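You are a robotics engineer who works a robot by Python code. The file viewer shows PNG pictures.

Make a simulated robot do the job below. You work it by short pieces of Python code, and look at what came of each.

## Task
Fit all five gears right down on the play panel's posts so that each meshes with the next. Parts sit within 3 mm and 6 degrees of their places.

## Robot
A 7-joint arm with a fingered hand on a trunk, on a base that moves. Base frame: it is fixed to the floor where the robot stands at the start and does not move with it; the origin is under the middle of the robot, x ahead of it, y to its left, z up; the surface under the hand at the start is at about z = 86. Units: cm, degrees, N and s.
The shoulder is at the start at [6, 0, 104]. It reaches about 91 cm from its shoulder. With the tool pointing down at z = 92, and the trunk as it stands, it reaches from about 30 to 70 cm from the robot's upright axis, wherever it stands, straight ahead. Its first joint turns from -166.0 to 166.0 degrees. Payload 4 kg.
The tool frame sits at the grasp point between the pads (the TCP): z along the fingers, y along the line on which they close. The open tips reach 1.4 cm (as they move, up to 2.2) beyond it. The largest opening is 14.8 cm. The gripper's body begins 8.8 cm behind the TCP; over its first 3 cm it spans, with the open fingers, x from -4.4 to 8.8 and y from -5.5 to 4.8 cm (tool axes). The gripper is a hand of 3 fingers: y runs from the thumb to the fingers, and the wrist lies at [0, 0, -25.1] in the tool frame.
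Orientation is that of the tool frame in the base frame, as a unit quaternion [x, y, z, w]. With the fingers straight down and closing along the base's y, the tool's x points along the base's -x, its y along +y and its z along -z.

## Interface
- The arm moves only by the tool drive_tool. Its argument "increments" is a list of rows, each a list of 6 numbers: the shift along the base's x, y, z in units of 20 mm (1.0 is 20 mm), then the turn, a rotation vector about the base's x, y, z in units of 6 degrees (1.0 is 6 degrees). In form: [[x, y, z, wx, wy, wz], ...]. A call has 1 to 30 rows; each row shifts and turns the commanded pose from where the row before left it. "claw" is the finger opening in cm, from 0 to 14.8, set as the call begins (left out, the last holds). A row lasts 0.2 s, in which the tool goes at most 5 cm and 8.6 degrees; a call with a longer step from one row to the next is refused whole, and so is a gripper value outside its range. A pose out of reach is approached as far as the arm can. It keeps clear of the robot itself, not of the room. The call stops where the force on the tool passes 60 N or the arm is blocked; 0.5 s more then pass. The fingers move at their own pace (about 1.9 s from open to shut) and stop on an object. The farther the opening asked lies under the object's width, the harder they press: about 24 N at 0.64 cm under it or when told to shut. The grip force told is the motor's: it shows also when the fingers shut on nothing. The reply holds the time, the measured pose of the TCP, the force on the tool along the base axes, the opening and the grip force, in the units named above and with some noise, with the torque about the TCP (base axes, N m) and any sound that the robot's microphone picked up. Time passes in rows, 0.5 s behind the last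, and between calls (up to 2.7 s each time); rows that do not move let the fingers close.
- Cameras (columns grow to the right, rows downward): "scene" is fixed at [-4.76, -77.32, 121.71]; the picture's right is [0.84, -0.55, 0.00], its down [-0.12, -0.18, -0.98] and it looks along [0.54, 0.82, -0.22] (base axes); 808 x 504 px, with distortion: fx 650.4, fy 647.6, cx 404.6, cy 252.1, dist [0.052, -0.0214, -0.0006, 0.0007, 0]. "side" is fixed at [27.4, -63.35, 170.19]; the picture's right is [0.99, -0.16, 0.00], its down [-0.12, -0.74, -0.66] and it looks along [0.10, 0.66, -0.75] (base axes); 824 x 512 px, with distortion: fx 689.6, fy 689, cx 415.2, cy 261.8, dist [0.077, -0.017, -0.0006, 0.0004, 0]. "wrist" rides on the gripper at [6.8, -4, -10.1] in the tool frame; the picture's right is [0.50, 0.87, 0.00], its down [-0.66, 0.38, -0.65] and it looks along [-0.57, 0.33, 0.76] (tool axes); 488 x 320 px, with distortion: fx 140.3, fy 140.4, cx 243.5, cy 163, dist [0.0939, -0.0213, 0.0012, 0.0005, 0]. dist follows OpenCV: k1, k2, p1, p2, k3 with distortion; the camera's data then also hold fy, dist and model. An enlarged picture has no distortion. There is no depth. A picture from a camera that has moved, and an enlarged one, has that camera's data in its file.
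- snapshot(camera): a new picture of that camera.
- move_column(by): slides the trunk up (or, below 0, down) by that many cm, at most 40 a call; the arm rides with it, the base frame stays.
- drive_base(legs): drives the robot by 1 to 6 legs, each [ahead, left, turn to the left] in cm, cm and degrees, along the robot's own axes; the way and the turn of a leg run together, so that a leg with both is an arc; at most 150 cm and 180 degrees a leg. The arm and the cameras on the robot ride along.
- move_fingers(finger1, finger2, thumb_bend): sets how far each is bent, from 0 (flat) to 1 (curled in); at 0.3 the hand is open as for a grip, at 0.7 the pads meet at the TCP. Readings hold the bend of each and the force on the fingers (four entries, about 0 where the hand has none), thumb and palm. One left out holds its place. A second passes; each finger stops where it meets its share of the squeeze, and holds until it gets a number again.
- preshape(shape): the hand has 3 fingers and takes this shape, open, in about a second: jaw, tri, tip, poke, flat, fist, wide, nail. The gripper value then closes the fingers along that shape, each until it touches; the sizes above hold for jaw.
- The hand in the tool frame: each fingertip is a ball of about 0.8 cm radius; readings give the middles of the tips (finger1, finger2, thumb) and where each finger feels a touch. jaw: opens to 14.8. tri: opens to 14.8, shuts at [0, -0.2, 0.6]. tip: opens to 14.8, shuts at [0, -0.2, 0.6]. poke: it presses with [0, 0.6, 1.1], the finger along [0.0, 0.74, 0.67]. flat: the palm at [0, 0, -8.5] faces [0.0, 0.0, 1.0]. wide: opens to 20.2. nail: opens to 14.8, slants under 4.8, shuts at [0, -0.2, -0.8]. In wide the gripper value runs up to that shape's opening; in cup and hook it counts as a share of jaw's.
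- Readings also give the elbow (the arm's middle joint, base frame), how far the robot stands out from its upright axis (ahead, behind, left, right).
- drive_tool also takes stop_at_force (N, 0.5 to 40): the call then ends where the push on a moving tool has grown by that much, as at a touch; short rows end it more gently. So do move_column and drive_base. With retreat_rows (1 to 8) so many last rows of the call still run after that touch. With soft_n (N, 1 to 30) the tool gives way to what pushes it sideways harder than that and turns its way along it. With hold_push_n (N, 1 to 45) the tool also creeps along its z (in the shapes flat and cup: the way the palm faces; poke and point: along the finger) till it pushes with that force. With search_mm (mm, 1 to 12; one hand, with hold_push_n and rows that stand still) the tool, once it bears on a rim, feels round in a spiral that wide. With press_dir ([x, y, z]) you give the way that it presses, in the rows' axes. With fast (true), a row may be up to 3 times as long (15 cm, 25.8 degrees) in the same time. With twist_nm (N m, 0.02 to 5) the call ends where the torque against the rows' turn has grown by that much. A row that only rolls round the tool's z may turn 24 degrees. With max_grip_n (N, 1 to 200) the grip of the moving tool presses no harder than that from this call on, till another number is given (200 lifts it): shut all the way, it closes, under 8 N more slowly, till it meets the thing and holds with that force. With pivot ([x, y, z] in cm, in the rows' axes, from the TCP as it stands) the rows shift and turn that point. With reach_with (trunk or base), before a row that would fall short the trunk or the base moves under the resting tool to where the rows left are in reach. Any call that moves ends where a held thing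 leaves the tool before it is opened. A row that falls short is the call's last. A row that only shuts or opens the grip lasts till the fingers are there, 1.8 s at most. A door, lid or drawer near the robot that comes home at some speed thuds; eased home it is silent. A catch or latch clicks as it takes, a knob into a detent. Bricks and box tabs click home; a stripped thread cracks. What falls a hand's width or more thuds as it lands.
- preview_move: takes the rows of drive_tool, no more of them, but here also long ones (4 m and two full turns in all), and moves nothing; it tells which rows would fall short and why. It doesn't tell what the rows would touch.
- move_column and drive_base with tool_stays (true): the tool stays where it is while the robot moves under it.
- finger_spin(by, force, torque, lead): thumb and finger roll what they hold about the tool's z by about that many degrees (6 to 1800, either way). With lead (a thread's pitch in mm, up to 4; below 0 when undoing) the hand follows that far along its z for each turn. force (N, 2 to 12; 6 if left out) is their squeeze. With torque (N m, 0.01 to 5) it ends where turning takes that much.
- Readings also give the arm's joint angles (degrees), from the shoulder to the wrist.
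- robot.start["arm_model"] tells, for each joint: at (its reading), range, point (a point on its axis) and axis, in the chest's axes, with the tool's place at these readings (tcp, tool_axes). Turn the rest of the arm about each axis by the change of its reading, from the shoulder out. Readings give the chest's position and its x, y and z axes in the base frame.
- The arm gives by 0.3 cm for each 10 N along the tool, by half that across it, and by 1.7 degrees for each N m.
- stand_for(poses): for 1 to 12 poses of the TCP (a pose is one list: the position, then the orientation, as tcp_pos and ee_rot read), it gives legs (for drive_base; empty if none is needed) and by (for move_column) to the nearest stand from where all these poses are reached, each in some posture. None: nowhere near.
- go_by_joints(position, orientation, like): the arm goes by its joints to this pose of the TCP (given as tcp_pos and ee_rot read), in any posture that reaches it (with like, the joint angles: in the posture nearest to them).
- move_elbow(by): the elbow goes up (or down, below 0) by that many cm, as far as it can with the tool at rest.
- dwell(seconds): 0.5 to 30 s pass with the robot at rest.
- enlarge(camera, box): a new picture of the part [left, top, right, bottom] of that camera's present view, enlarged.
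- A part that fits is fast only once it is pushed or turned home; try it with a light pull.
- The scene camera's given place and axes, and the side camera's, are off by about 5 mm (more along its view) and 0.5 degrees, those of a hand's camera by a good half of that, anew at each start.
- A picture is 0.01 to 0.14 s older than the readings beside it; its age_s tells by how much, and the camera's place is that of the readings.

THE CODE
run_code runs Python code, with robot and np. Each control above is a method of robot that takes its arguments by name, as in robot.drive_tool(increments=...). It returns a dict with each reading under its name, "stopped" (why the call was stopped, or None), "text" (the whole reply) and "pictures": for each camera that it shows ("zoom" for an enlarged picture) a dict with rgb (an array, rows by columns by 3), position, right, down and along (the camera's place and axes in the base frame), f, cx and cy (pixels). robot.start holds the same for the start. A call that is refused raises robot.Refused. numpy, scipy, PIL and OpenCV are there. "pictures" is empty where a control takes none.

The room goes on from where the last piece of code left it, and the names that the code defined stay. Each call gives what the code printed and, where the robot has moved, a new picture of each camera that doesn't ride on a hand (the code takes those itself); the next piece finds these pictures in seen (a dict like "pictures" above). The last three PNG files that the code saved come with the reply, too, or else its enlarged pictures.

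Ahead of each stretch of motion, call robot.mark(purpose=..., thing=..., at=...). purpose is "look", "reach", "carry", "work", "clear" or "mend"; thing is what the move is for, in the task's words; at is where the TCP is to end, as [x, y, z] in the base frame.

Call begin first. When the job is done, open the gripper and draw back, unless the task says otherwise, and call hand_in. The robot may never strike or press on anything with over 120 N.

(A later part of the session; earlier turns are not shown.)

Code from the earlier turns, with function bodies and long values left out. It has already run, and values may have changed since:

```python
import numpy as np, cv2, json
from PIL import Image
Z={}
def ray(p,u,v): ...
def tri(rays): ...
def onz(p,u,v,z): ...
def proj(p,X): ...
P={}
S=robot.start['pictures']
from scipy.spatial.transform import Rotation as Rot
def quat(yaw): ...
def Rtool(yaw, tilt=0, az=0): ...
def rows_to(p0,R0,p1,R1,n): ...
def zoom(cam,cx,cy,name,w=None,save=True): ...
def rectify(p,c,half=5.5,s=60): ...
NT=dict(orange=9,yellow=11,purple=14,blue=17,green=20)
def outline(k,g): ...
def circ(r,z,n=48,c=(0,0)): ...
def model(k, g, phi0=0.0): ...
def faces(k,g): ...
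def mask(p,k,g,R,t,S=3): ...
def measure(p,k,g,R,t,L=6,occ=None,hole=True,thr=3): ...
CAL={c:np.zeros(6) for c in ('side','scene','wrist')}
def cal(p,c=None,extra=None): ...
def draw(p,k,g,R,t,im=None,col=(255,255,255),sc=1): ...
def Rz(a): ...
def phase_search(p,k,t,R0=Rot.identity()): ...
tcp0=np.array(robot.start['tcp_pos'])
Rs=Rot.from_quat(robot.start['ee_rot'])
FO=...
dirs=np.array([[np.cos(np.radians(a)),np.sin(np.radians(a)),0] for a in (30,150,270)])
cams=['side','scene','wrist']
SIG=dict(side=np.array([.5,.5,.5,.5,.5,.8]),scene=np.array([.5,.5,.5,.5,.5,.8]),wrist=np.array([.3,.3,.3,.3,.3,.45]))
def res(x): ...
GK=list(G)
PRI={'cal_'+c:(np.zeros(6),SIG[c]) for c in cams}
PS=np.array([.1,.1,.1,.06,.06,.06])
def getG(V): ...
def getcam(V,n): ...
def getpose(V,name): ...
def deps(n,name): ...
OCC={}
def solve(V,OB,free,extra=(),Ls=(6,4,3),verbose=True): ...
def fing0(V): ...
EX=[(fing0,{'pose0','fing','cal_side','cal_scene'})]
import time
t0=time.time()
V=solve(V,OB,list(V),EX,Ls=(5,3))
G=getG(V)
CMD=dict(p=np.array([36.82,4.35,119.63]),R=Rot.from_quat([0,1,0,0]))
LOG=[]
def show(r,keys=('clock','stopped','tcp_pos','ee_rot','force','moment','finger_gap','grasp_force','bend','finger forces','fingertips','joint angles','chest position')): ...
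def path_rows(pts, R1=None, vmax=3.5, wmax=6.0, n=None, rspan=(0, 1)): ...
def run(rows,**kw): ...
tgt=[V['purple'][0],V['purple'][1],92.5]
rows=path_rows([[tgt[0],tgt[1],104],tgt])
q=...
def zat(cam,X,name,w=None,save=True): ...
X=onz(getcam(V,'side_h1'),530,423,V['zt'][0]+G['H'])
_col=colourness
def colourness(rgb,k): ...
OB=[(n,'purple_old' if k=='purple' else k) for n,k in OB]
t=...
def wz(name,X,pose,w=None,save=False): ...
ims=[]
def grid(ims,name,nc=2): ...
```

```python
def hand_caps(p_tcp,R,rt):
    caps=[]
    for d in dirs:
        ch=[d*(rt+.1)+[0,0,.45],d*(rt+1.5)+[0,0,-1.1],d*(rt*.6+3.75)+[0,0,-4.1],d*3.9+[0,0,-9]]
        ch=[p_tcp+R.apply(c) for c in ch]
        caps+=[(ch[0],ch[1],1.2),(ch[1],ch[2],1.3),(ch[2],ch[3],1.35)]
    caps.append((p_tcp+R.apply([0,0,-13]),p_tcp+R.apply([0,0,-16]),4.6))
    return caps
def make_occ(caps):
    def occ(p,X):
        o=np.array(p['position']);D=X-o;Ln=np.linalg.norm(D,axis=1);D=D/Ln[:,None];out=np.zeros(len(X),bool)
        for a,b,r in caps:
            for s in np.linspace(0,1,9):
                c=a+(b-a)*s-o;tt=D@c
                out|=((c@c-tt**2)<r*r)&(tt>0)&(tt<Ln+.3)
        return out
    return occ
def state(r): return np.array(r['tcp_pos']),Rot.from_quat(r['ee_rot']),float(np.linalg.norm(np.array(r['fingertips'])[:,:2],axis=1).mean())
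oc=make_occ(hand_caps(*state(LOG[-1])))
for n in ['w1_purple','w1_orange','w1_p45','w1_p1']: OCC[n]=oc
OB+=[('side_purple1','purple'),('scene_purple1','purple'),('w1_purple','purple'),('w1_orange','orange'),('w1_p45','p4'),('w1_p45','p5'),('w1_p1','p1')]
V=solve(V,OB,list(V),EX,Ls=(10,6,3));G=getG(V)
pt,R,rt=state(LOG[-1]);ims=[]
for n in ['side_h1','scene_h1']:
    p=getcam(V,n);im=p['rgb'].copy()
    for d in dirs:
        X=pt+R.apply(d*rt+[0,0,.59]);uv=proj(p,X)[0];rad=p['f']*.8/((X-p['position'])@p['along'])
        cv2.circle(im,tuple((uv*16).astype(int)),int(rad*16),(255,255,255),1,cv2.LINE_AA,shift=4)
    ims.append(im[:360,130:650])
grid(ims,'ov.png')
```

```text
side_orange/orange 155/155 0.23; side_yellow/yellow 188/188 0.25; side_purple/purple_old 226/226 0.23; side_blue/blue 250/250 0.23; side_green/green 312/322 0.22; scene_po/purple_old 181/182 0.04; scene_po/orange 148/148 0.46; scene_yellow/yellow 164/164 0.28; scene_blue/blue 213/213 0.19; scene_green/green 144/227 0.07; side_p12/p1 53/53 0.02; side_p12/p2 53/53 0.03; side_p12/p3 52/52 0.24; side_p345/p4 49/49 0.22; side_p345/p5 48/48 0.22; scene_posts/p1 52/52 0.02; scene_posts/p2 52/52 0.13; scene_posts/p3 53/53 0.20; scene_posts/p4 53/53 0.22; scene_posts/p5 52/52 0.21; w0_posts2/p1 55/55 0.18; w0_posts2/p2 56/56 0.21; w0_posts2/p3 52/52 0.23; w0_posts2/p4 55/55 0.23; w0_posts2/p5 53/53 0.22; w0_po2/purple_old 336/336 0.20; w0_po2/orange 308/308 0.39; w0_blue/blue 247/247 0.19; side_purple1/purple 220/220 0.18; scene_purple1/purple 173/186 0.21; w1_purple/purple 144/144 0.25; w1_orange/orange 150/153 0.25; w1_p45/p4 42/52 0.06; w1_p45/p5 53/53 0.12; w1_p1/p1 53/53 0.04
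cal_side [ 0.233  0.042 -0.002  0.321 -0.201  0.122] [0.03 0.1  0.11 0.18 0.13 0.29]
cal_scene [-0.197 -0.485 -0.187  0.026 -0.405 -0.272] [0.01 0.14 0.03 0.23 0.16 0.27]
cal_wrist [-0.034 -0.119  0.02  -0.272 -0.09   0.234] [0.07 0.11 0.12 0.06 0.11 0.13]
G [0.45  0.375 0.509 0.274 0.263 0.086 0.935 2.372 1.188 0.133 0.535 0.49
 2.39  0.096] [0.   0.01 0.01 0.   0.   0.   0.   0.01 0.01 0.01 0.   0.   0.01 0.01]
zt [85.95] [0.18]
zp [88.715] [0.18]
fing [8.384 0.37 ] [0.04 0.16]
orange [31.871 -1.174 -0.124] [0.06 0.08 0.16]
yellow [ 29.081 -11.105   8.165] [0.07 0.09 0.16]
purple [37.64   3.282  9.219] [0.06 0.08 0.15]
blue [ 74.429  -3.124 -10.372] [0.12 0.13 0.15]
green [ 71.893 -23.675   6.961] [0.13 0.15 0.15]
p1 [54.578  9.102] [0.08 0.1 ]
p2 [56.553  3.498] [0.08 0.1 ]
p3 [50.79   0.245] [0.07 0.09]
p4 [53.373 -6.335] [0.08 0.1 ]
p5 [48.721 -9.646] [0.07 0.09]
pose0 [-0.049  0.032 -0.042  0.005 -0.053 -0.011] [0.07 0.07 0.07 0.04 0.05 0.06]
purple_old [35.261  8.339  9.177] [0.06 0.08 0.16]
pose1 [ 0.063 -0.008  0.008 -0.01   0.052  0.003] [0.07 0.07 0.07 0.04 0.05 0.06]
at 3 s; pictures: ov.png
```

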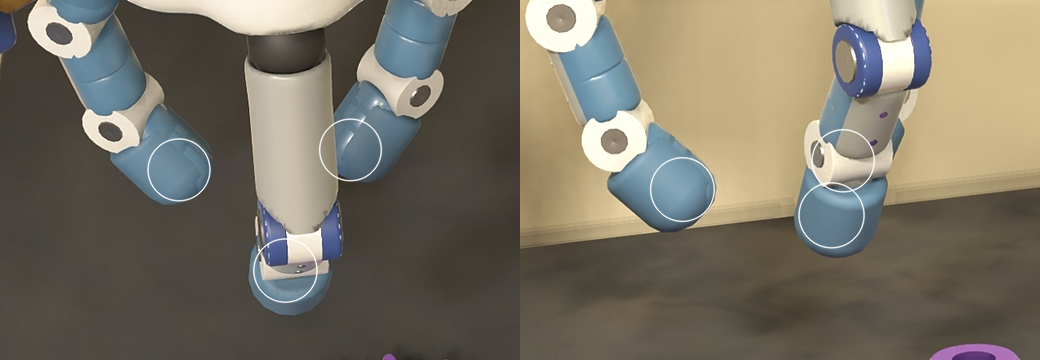

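```python
tx,ty=V['purple'][:2]
robot.mark(purpose='reach',thing='purple gear',at=[float(tx),float(ty),88.7])
rows=path_rows([[tx,ty,92.6],[tx,ty,92.0],[tx,ty,88.83]],vmax=1.2)
r=run(rows,stop_at_force=4)
def look(tag,X,ww=130):
    a=zat('side',X,'side_'+tag,save=False);b=zat('scene',X,'scene_'+tag,save=False);c=wz('w_'+tag,X,'pose_'+tag,w=ww)
    oc=make_occ(hand_caps(*state(LOG[-1])))
    for n in ('side_','scene_','w_'): OCC[n+tag]=oc
    print('cam',c['position'])
    return ['side_'+tag,'scene_'+tag,'w_'+tag]
def view(ns,names=(),fn='ov.png',VV=None):
    VV=V if VV is None else VV
    ims=[]
    for n in ns:
        p=getcam(VV,n);sc=1.5 if p['cam']=='wrist' else 1
        im=cv2.resize(p['rgb'],None,fx=sc,fy=sc,interpolation=cv2.INTER_CUBIC)
        for nm in names:
            k,R,t=getpose(VV,nm);im=draw(p,k,G,R,t,im=im,sc=sc)
        ims.append(im)
    grid(ims,fn)
ns=look('g1',[tx,ty,87.5]);view(ns,['purple'])
```

```text
clock: 7.1 | tcp_pos: [37.56, 3.3, 88.76] | ee_rot: [-0.001, 1.0, -0.001, 0.0] | force: [0.0, 0.2, 0.5] | moment: [-0.03, 0.02, 0.04] | finger_gap: 3.49 | grasp_force: 0.2 | shape: jaw | bend: [0.6, 0.6, 0.61] | finger forces: [0.0, 0.1, 0.0, 0.0, 0.0, 0.0] | fingertips: [[2.22, 1.28, 0.55], [-2.2, 1.33, 0.63], [-0.07, -2.62, 0.58]] | joint angles: [4.2, 8.8, 10.7, 132.5, -2.6, 38.9, -81.5] | elbow: [14.74, -0.13, 136.73] | joints allow a turn about the tool's z of: [260.0, -150.0] | trunk travel left (down, up): [-47.5, 11.5] | robot x, y, heading: [0.26, -0.01, -0.0] | stands out: [43.8, 34.4, 32.0, 31.2] | chest position: [0.06, 0.05, 104.1] | chest axes: [[1.0, 0.0, 0.0], [0.0, 1.0, -0.0001], [0.0, 0.0001, 1.0]]
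cmd [37.64  3.28 88.83] meas-cmd [-0.08  0.02 -0.07] [-0.11  0.    0.11]
cam [30.81 -0.62 98.84]
at 7 s; pictures: scene, side, ov.png
```

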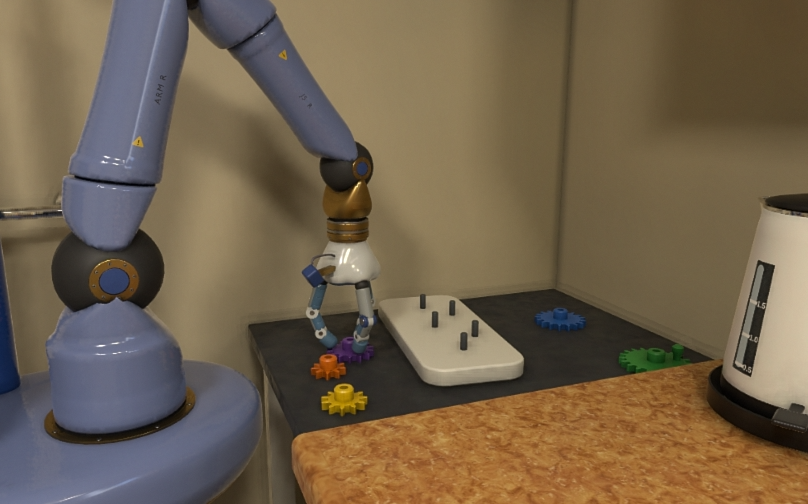

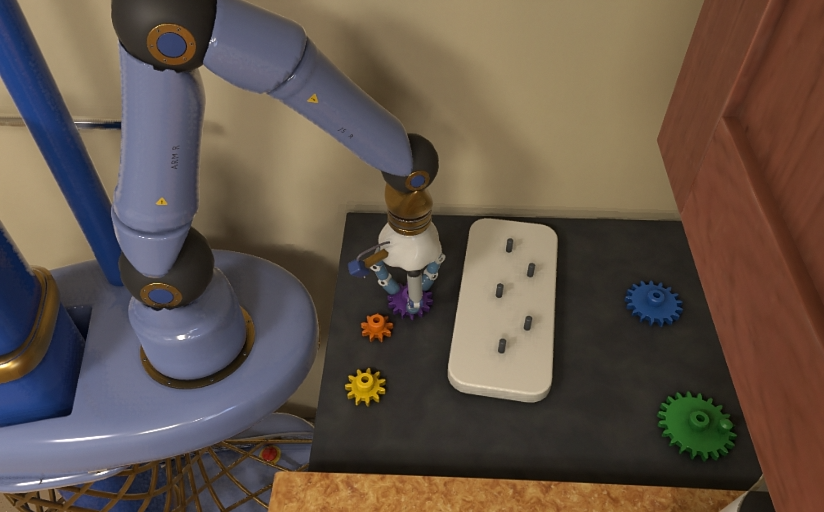

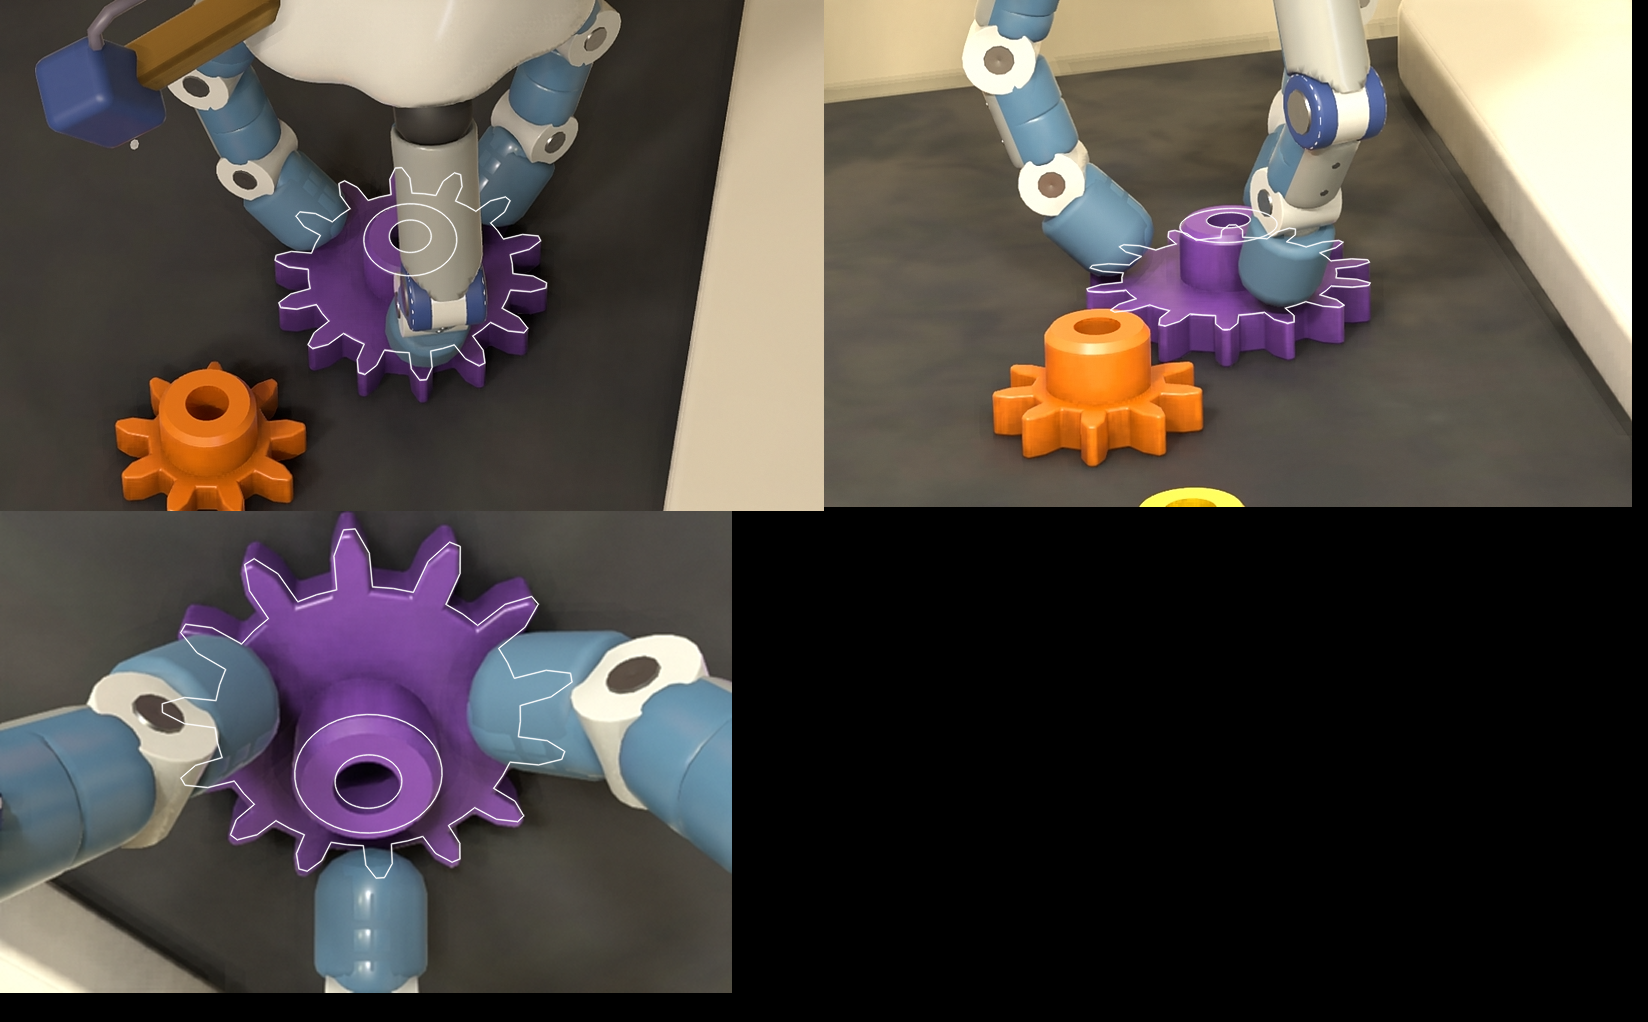

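```python
wz('w_g1_orange',[*V['orange'][:2],87],'pose_g1',w=160);OCC['w_g1_orange']=OCC['w_g1']
OB+=[('w_g1','purple'),('w_g1_orange','orange')]
V=solve(V,OB,list(V),EX,Ls=(6,3),verbose=False);G=getG(V)
for k in V: print(k,V[k].round(3))
pt,R,rt=state(LOG[-1]);ims=[]
for n in ['scene_g1','w_g1']:
    p=getcam(V,n);sc=2;im=cv2.resize(p['rgb'],None,fx=sc,fy=sc,interpolation=cv2.INTER_CUBIC)
    for d in dirs:
        X=pt+R.apply(d*rt+[0,0,.59]);uv=proj(p,X)[0]*sc+.5;rad=sc*p['f']*.8/((X-p['position'])@p['along'])
        cv2.circle(im,tuple((uv*16).astype(int)),int(rad*16),(255,255,255),1,cv2.LINE_AA,shift=4)
        X[2]=V['zt'][0]+G['h'];cv2.drawMarker(im,tuple((proj(p,X)[0]*sc+.5).astype(int)),(255,0,0))
    ims.append(im[200:840,350:1250] if n[0]=='s' else im)
grid(ims,'ov.png')
```

```text
cal_side [ 0.232  0.016 -0.03   0.372 -0.243  0.309]
cal_scene [-0.196 -0.523 -0.195  0.076 -0.454 -0.06 ]
cal_wrist [-0.091 -0.123  0.036 -0.276 -0.109  0.251]
G [0.448 0.377 0.504 0.275 0.264 0.088 0.931 2.365 1.184 0.131 0.533 0.489
 2.385 0.096]
zt [86.038]
zp [88.796]
fing [8.366 0.363]
orange [31.895 -1.176 -0.062]
yellow [ 29.118 -11.084   8.203]
purple [37.647  3.275  9.236]
blue [ 74.353  -3.093 -10.335]
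green [ 71.836 -23.596   7.   ]
p1 [54.54  9.09]
p2 [56.515  3.501]
p3 [50.767  0.252]
p4 [53.349 -6.311]
p5 [48.709 -9.617]
pose0 [-0.078  0.067  0.01   0.025 -0.059 -0.006]
purple_old [35.27   8.318  9.209]
pose1 [0.022 0.019 0.06  0.016 0.04  0.069]
pose_g1 [ 0.077 -0.067 -0.107 -0.048  0.016 -0.07 ]
at 7 s; pictures: ov.png
```

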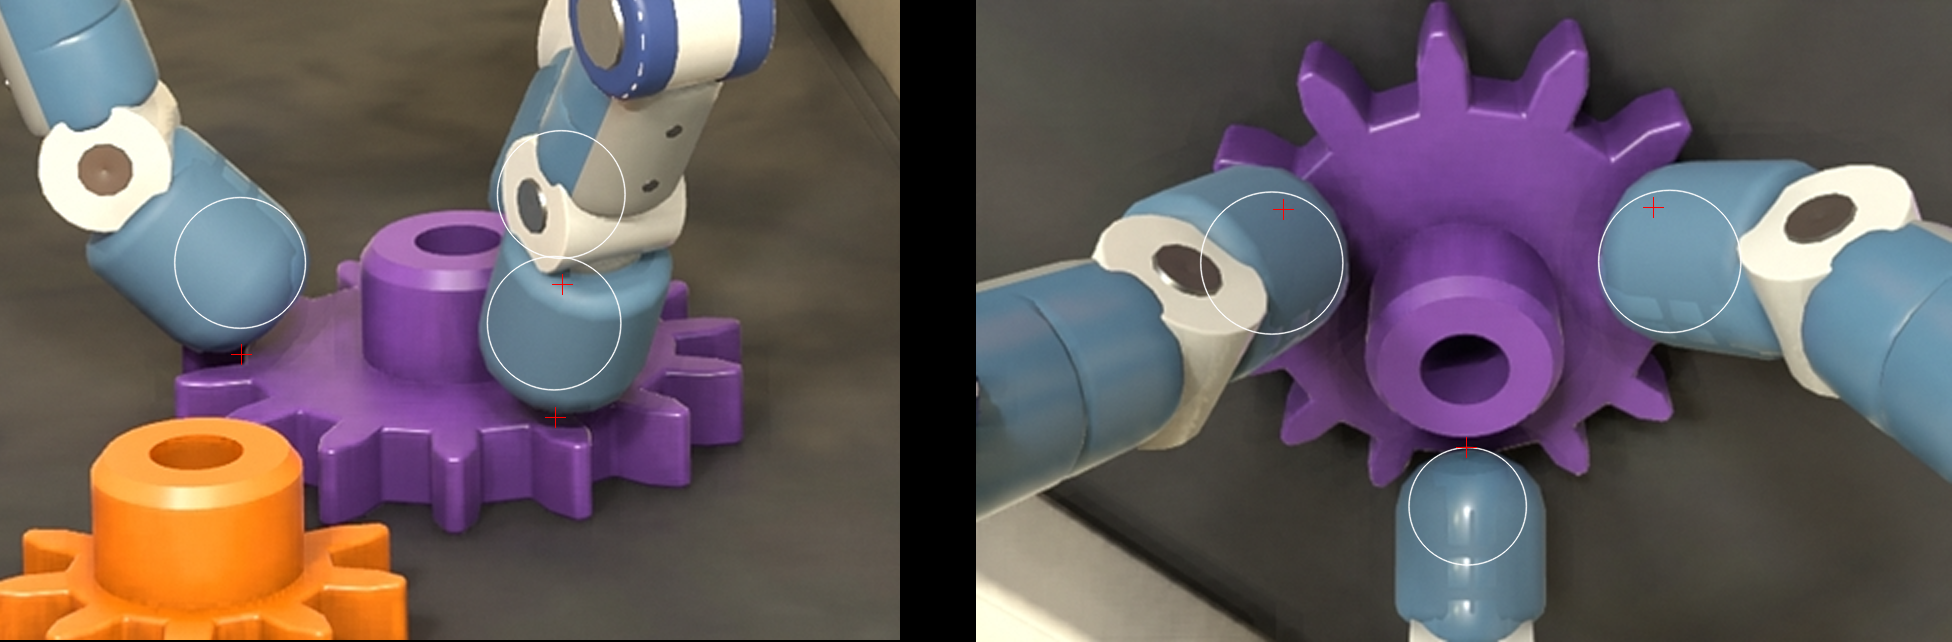

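```python
r=run([[0]*6]*4,claw=0,max_grip_n=14)
ns=look('g1c',[tx,ty,87.5]);view(ns,['purple'])
```

```text
clock: 8.9 | tcp_pos: [37.57, 3.3, 88.77] | ee_rot: [-0.001, 1.0, -0.001, 0.0] | force: [-0.7, 0.0, 0.9] | mean force: [0.02, 0.05, 0.29] | moment: [0.0, 0.06, 0.01] | finger_gap: 1.99 | grasp_force: 13.8 | shape: jaw | bend: [0.66, 0.65, 0.64] | finger forces: [12.3, 12.9, 0.0, 0.0, 12.6, 0.0] | fingertips: [[1.33, 0.78, 0.48], [-1.4, 0.89, 0.58], [0.01, -1.75, 0.57]] | touch: [[1.04, 0.52, 0.53], [-1.03, 0.58, 0.59], [-0.18, -1.18, 0.52]] | joint angles: [4.2, 8.8, 10.7, 132.5, -2.6, 38.9, -81.5] | elbow: [14.74, -0.13, 136.73] | joints allow a turn about the tool's z of: [260.0, -150.0] | trunk travel left (down, up): [-47.5, 11.5] | robot x, y, heading: [0.26, -0.01, -0.0] | stands out: [43.2, 34.4, 32.0, 31.2] | chest position: [0.06, 0.05, 104.1] | chest axes: [[1.0, 0.0, 0.0], [0.0, 1.0, -0.0001], [0.0, 0.0001, 1.0]]
cmd [37.64  3.28 88.83] meas-cmd [-0.07  0.02 -0.06] [-0.11  0.    0.11]
cam [30.82 -0.62 98.85]
at 9 s; pictures: scene, side, ov.png
```

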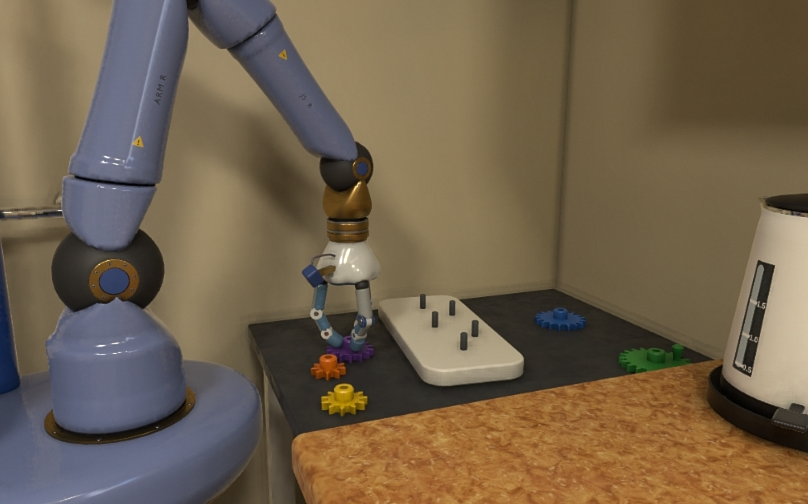

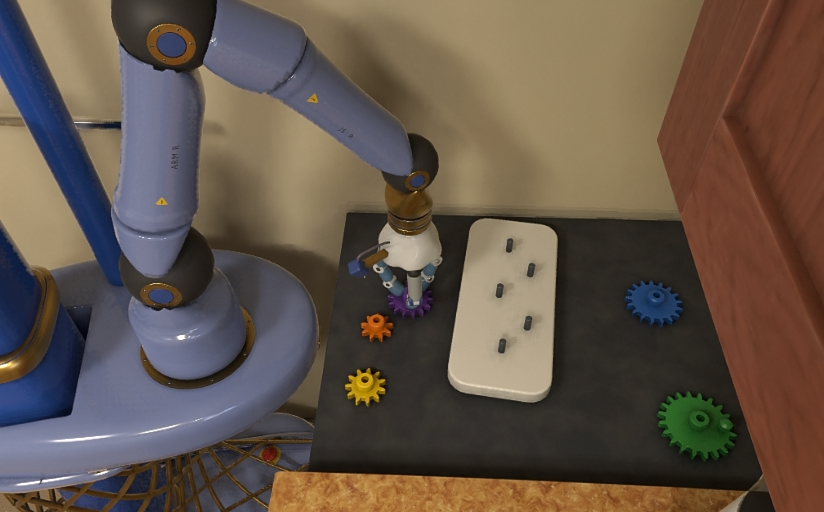

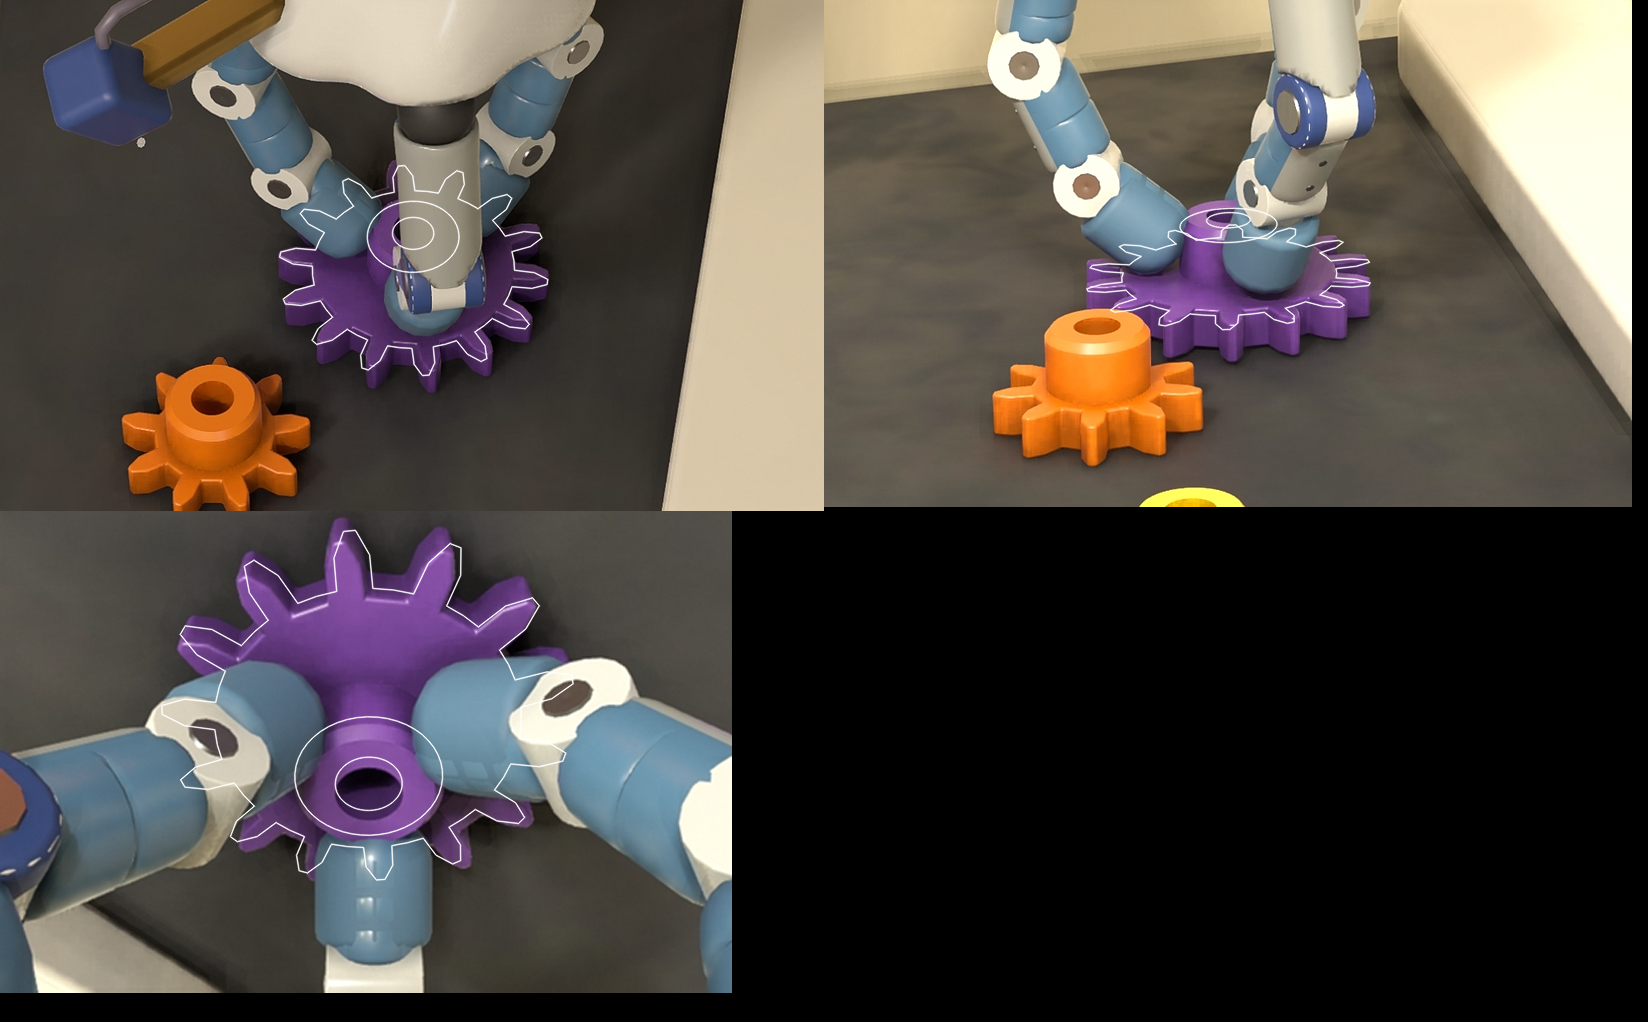

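```python
p0=CMD['p'].copy();px,py=V['p5']
robot.mark(purpose='carry',thing='purple gear',at=[float(px),float(py),91.5])
rows=path_rows([[p0[0],p0[1],95],[p0[0],p0[1],97],[px,py,97.5],[px,py,94.5]],vmax=2.6)+[[0]*6]*2
r=run(rows)
def fit_held(tag,k,t0,ph0=None,R0=None,ww=150,Ls=(10,6,3),others=()):
    ns=look(tag,np.array(t0)+[0,0,.6],ww=ww);nm=k+'@'+tag
    global V
    if ph0 is None: ph0=phase_search(getcam(V,ns[0]),k,np.array(t0))
    V[nm]=np.array([*t0,ph0,0,0.])
    V=solve(V,[(n,nm) for n in ns],[nm,'pose_'+tag],Ls=Ls)
    view(ns,[nm,*others]);return nm,ns
nm,ns=fit_held('c1','purple',[px,py,94.5-2.75],V['purple'][2]+2,others=['p5'])
print('off post',V[nm][:2]-V['p5'],'above top',V[nm][2]-V['zp'][0]-G['ph'])
```

```text
clock: 12.0 | tcp_pos: [48.53, -9.61, 94.39] | ee_rot: [-0.001, 1.0, -0.001, 0.0] | force: [-0.7, -0.8, -0.1] | mean force: [0.18, 0.23, -0.36] | moment: [0.0, -0.02, 0.01] | finger_gap: 2.01 | grasp_force: 13.8 | shape: jaw | bend: [0.66, 0.65, 0.64] | finger forces: [11.2, 13.4, 0.1, 0.0, 13.8, 0.1] | fingertips: [[1.33, 0.78, 0.48], [-1.56, 0.77, 0.59], [0.01, -1.75, 0.57]] | touch: [[1.03, 0.48, 0.48], [-1.14, 0.46, 0.47], [-0.12, -1.19, 0.5]] | joint angles: [15.7, 19.7, 3.4, 104.1, -1.4, 56.3, -101.7] | elbow: [20.02, -3.83, 134.43] | joints allow a turn about the tool's z of: [330.0, -80.0] | trunk travel left (down, up): [-47.5, 11.5] | robot x, y, heading: [0.26, -0.01, -0.0] | stands out: [54.2, 34.4, 32.0, 31.2] | chest position: [0.07, 0.04, 104.1] | chest axes: [[1.0, 0.0, -0.0001], [0.0, 1.0, 0.0], [0.0001, 0.0, 1.0]]
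cmd [48.71 -9.62 94.5 ] meas-cmd [-0.18  0.01 -0.11] [-0.11  0.    0.11]
cam [ 41.82 -13.58 104.55]
side_c1/purple@c1 143/143 0.25; scene_c1/purple@c1 110/110 0.24; w_c1/purple@c1 143/143 0.23
purple@c1 [48.669 -9.627 91.831 10.79   0.365  0.592] [0.   0.01 0.   0.07 0.1  0.09]
pose_c1 [-0.001 -0.004  0.019 -0.043 -0.012 -0.025] [0.09 0.09 0.08 0.02 0.02 0.02]
off post [-0.03998929 -0.01008031] above top 0.6494903269038685
at 12 s; pictures: scene, side, ov.png
```

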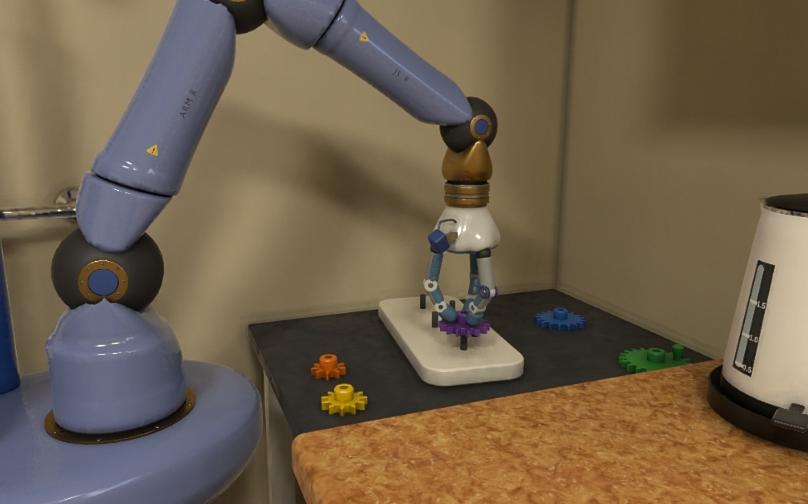

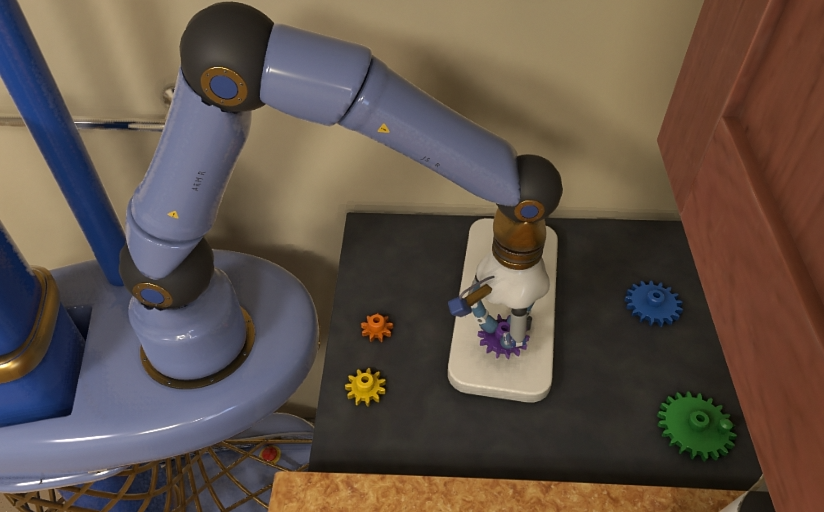

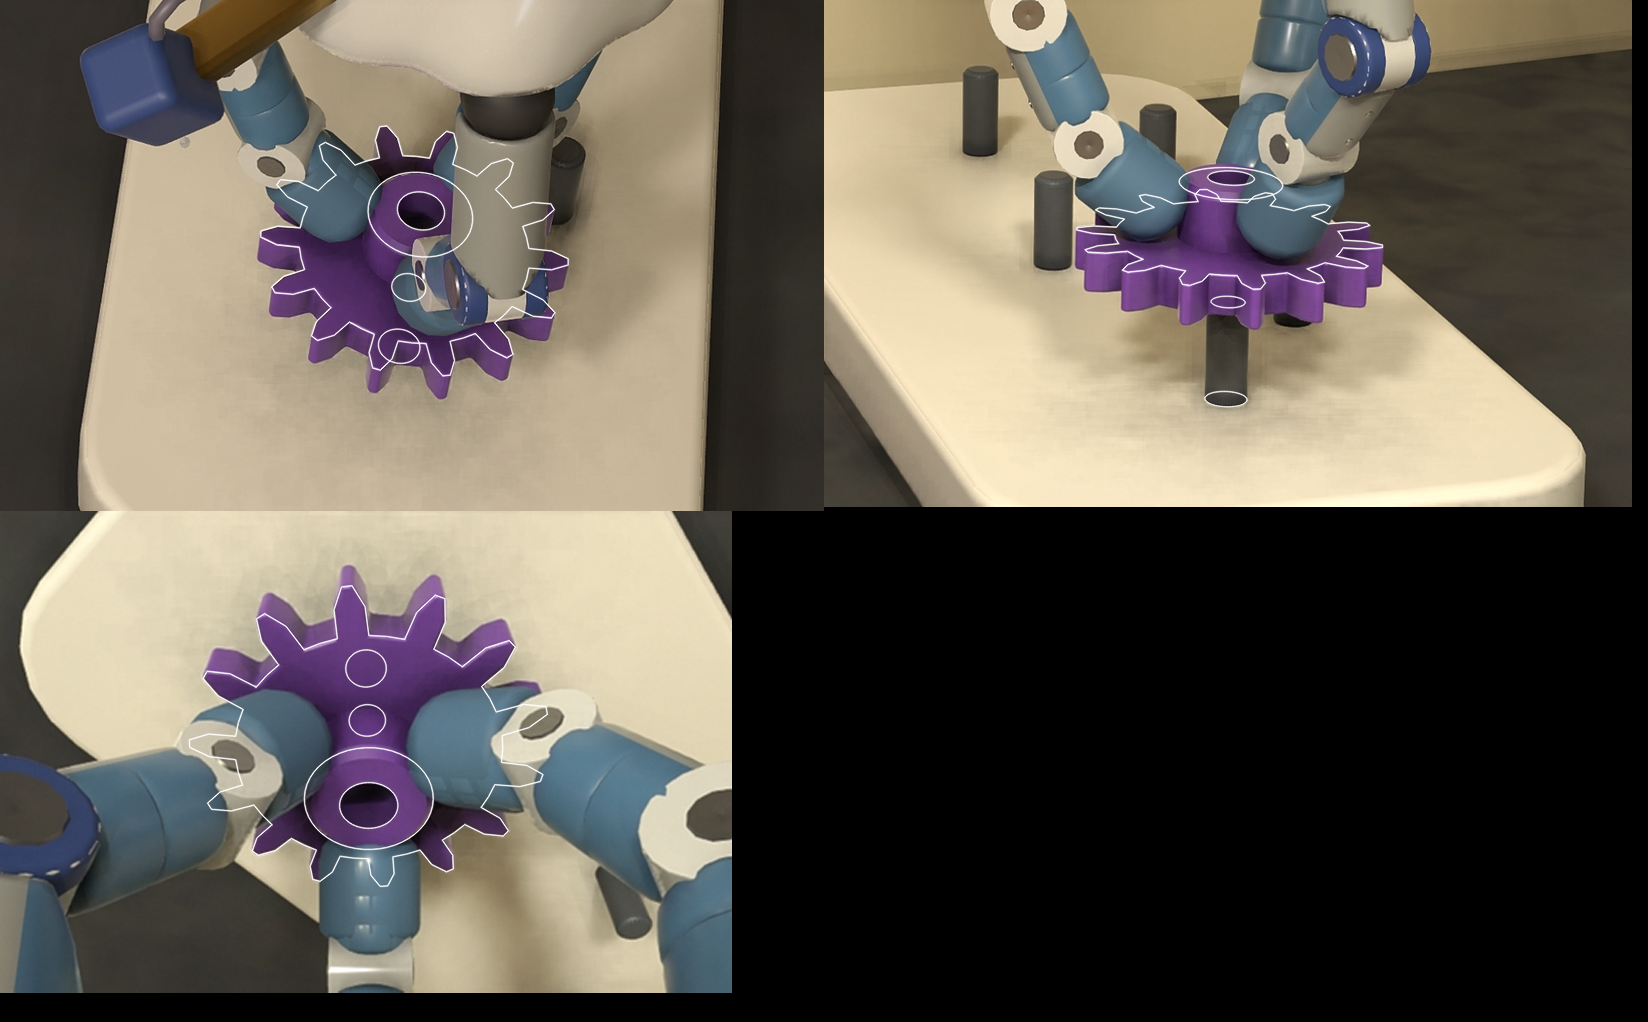

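```python
def place_target(nm,post,dphase=0.,z=None):
    # commanded pose that puts the held gear level on the post, with its underside at z
    k,R,t=getpose(V,nm);v=V[nm]
    dR=Rz(v[3]+dphase)*R.inv()
    goal=np.array([*V[post],V['zp'][0] if z is None else z])
    return goal+dR.apply(CMD['p']-t), dR*CMD['R']
def insert_rows(nm,post,dphase=0.,extra=0.25,step=0.3,z0=None):
    top=V['zp'][0]+G['ph']
    p1,R1=place_target(nm,post,dphase,z=top+0.25 if z0 is None else z0)
    p2,_=place_target(nm,post,dphase,z=V['zp'][0]-extra)
    n1=max(2,int(np.ceil(np.linalg.norm((R1*CMD['R'].inv()).as_rotvec(degrees=True))/2)))
    n2=int(np.ceil((p1[2]-p2[2])/step))
    return rows_to(CMD['p'],CMD['R'],p1,R1,n1)+rows_to(p1,R1,p2,R1,n2),p2
rows,p2=insert_rows(nm,'p5')
robot.mark(purpose='carry',thing='purple gear',at=[float(a) for a in p2])
r=run(rows,stop_at_force=6)
nm,ns=fit_held('s1','purple',[px,py,r['tcp_pos'][2]-2.56],V[nm][3],others=['p5'])
print('off post',V[nm][:2]-V['p5'],'above panel',V[nm][2]-V['zp'][0])
```

```text
clock: 15.2 | tcp_pos: [48.76, -9.63, 91.32] | ee_rot: [0.001, 1.0, -0.003, 0.004] | force: [0.1, -0.6, 2.7] | moment: [0.02, -0.03, 0.01] | finger_gap: 2.02 | grasp_force: 13.9 | shape: jaw | bend: [0.66, 0.65, 0.64] | finger forces: [11.3, 13.5, 0.1, 0.0, 14.3, 0.1] | fingertips: [[1.33, 0.78, 0.48], [-1.5, 0.82, 0.55], [0.01, -1.75, 0.57]] | touch: [[1.01, 0.52, 0.5], [-1.11, 0.49, 0.45], [-0.09, -1.24, 0.5]] | joint angles: [15.4, 22.0, 3.4, 106.7, -1.9, 50.9, -101.1] | elbow: [21.41, -3.92, 134.04] | joints allow a turn about the tool's z of: [320.0, -120.0] | trunk travel left (down, up): [-47.5, 11.5] | robot x, y, heading: [0.26, -0.01, -0.0] | stands out: [54.2, 34.4, 32.0, 31.2] | chest position: [0.06, 0.04, 104.1] | chest axes: [[1.0, 0.0, 0.0001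], [0.0, 1.0, 0.0], [-0.0001, 0.0, 1.0]] | stopped in row 12: the force on the tool changed by as much as was asked; the commanded pose now lies on the row's line, as far along as the tool got
cmd [48.72 -9.59 91.22] meas-cmd [ 0.04 -0.04  0.1 ] [ 0.02  0.13 -0.11]
cam [ 41.81 -13.44 101.43]
side_s1/purple@s1 144/148 0.25; scene_s1/purple@s1 120/120 0.22; w_s1/purple@s1 135/136 0.22
purple@s1 [48.754 -9.588 88.834 10.934 -0.18   0.16 ] [0.   0.01 0.01 0.07 0.11 0.1 ]
pose_s1 [-0.021  0.002  0.028 -0.048 -0.032  0.029] [0.09 0.09 0.08 0.02 0.02 0.02]
off post [0.04450801 0.02879831] above panel 0.03757718935197829
at 15 s; pictures: scene, side, ov.png
```

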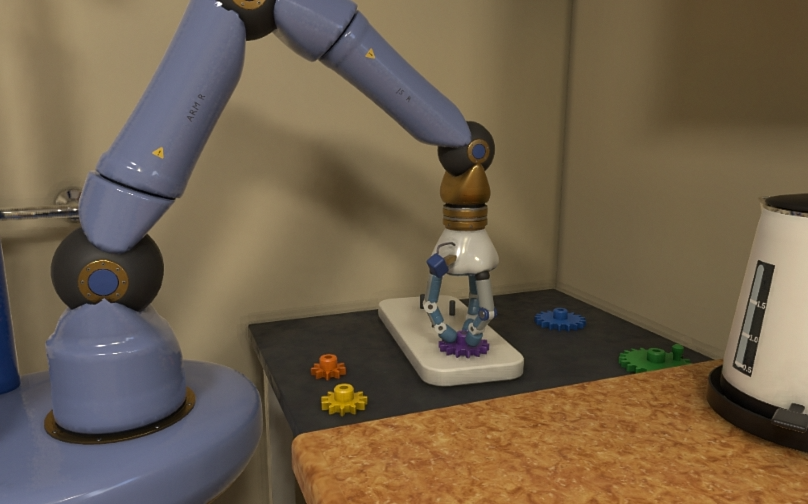

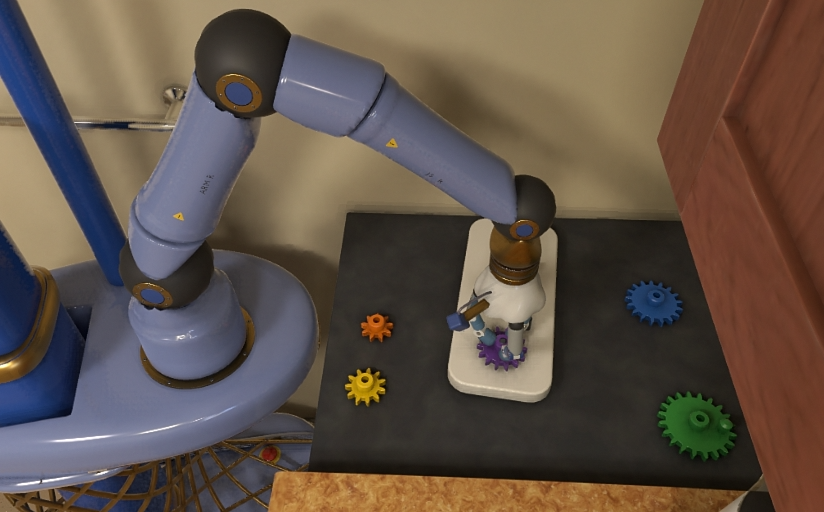

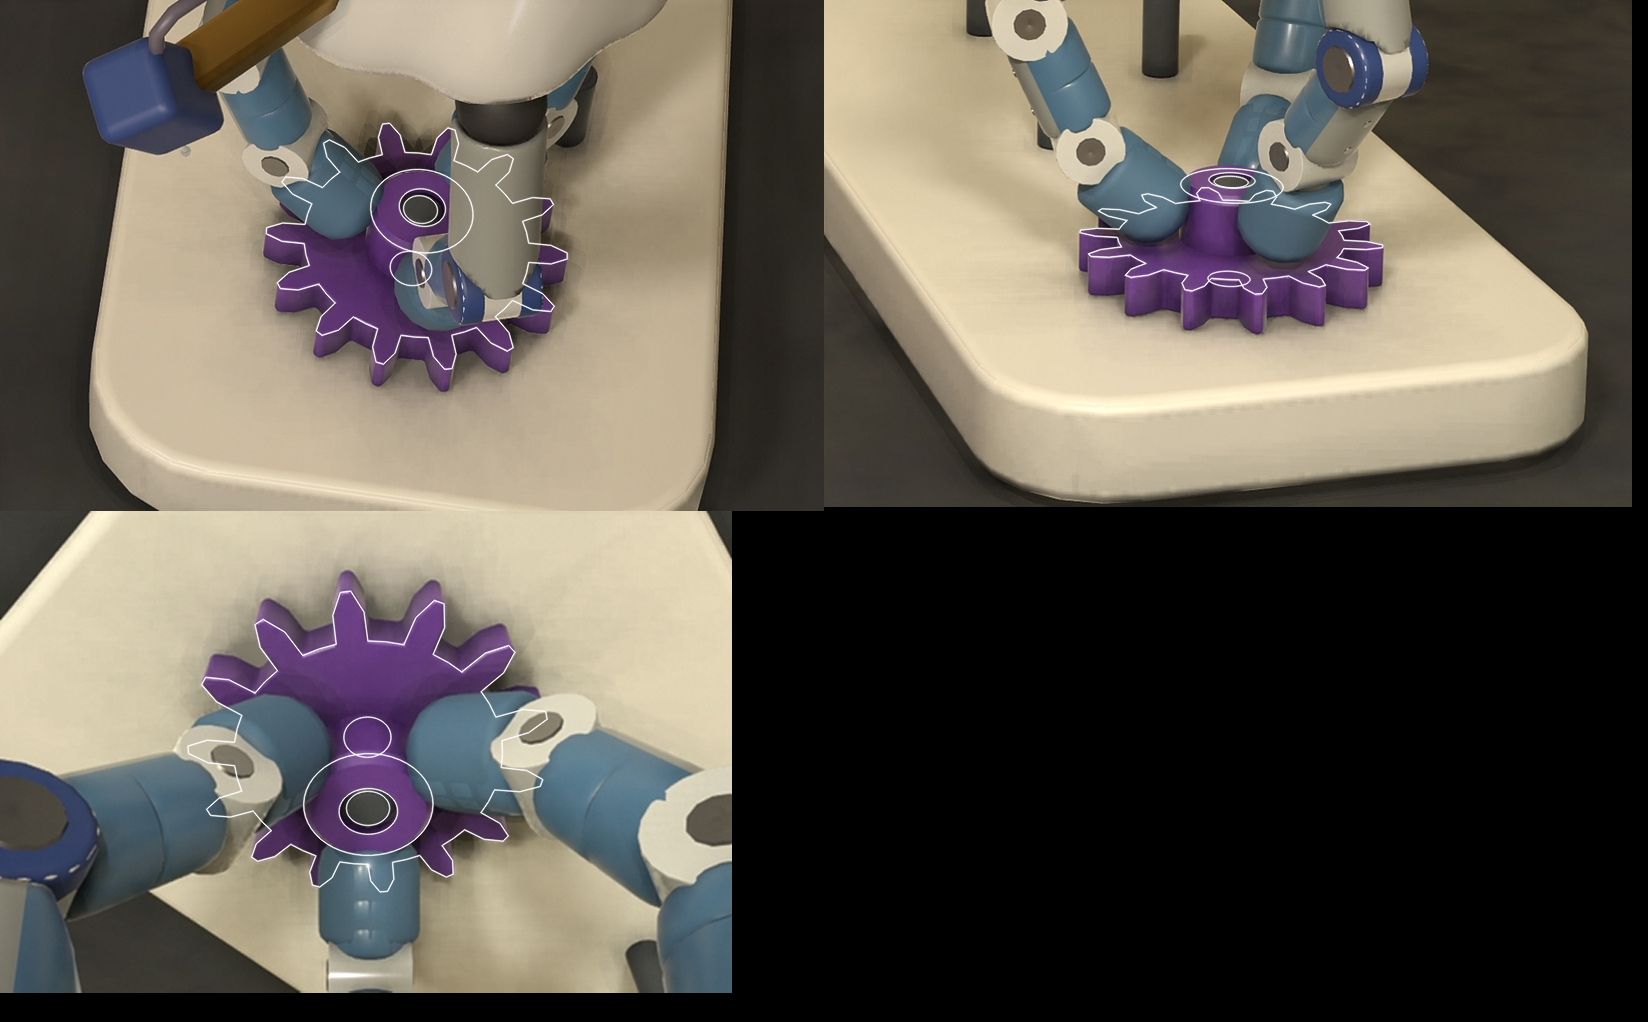

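```python
CMD['p'][2]=91.32
def release(thing,rise=3.0,claw=3.6):
    p=CMD['p']+[0,0,rise]
    robot.mark(purpose='clear',thing=thing,at=[float(a) for a in p])
    return run([[0]*6]*2+path_rows([p],n=4),claw=claw)
r=release('purple gear')
tx,ty=V['yellow'][:2];p0=CMD['p'].copy()
rows=path_rows([[p0[0]-3,p0[1],96.5],[tx,ty,97.5],[tx,ty,91.6]],R1=Rtool(0),vmax=3)
print(robot.preview_move(increments=rows+[[0,0,-1.4,0,0,0]])['text'])
robot.mark(purpose='reach',thing='yellow gear',at=[float(tx),float(ty),88.8])
r=run(rows)
ns=look('h2',[tx,ty,87.5]);view(ns,['yellow'])
```

```text
clock: 17.6 | tcp_pos: [48.68, -9.75, 94.38] | ee_rot: [0.001, 1.0, -0.003, 0.005] | force: [0.0, 0.9, -0.1] | moment: [0.0, -0.04, 0.03] | finger_gap: 3.75 | grasp_force: 0.0 | shape: jaw | bend: [0.6, 0.6, 0.6] | finger forces: [0.0, 0.0, 0.0, 0.0, 0.0, 0.0] | fingertips: [[2.36, 1.24, 0.61], [-2.24, 1.33, 0.62], [0.07, -2.56, 0.61]] | joint angles: [15.6, 19.5, 3.6, 104.5, -1.7, 55.5, -101.3] | elbow: [20.04, -3.5, 134.53] | joints allow a turn about the tool's z of: [330.0, -80.0] | trunk travel left (down, up): [-47.5, 11.5] | robot x, y, heading: [0.26, -0.01, -0.0] | stands out: [54.9, 34.4, 32.0, 31.2] | chest position: [0.06, 0.05, 104.1] | chest axes: [[1.0, 0.0, 0.0], [0.0, 1.0, -0.0001], [0.0, 0.0001, 1.0]]
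cmd [48.72 -9.59 94.32] meas-cmd [-0.04 -0.16  0.06] [ 0.02  0.02 -0.11]
every row is in reach
fingertips at the last pose, as now bent (base frame): [[26.8, -9.8, 88.2], [31.3, -9.8, 88.2], [29.1, -13.7, 88.2]]
clock: 20.2 | tcp_pos: [29.05, -11.11, 91.59] | ee_rot: [0.0, 1.0, -0.001, -0.001] | force: [0.1, -0.4, -0.6] | moment: [0.03, 0.03, -0.02] | finger_gap: 3.75 | grasp_force: 0.0 | shape: jaw | bend: [0.6, 0.6, 0.6] | finger forces: [0.1, 0.0, 0.0, 0.0, 0.1, 0.0] | fingertips: [[2.36, 1.24, 0.61], [-2.24, 1.33, 0.62], [0.07, -2.56, 0.61]] | joint angles: [22.9, -4.8, -2.5, 141.8, -0.5, 42.9, -115.1] | elbow: [6.99, -0.58, 137.92] | joints allow a turn about the tool's z of: [290.0, -60.0] | trunk travel left (down, up): [-47.5, 11.5] | robot x, y, heading: [0.26, -0.01, -0.0] | stands out: [35.3, 34.4, 32.0, 31.2] | chest position: [0.07, 0.04, 104.1] | chest axes: [[1.0, 0.0, -0.0001], [0.0, 1.0, 0.0], [0.0001, 0.0, 1.0]]
cmd [ 29.12 -11.08  91.6 ] meas-cmd [-0.07 -0.03 -0.01] [-0.11  0.11  0.  ]
cam [ 22.22 -14.85 101.55]
at 20 s; pictures: scene, side, ov.png
```

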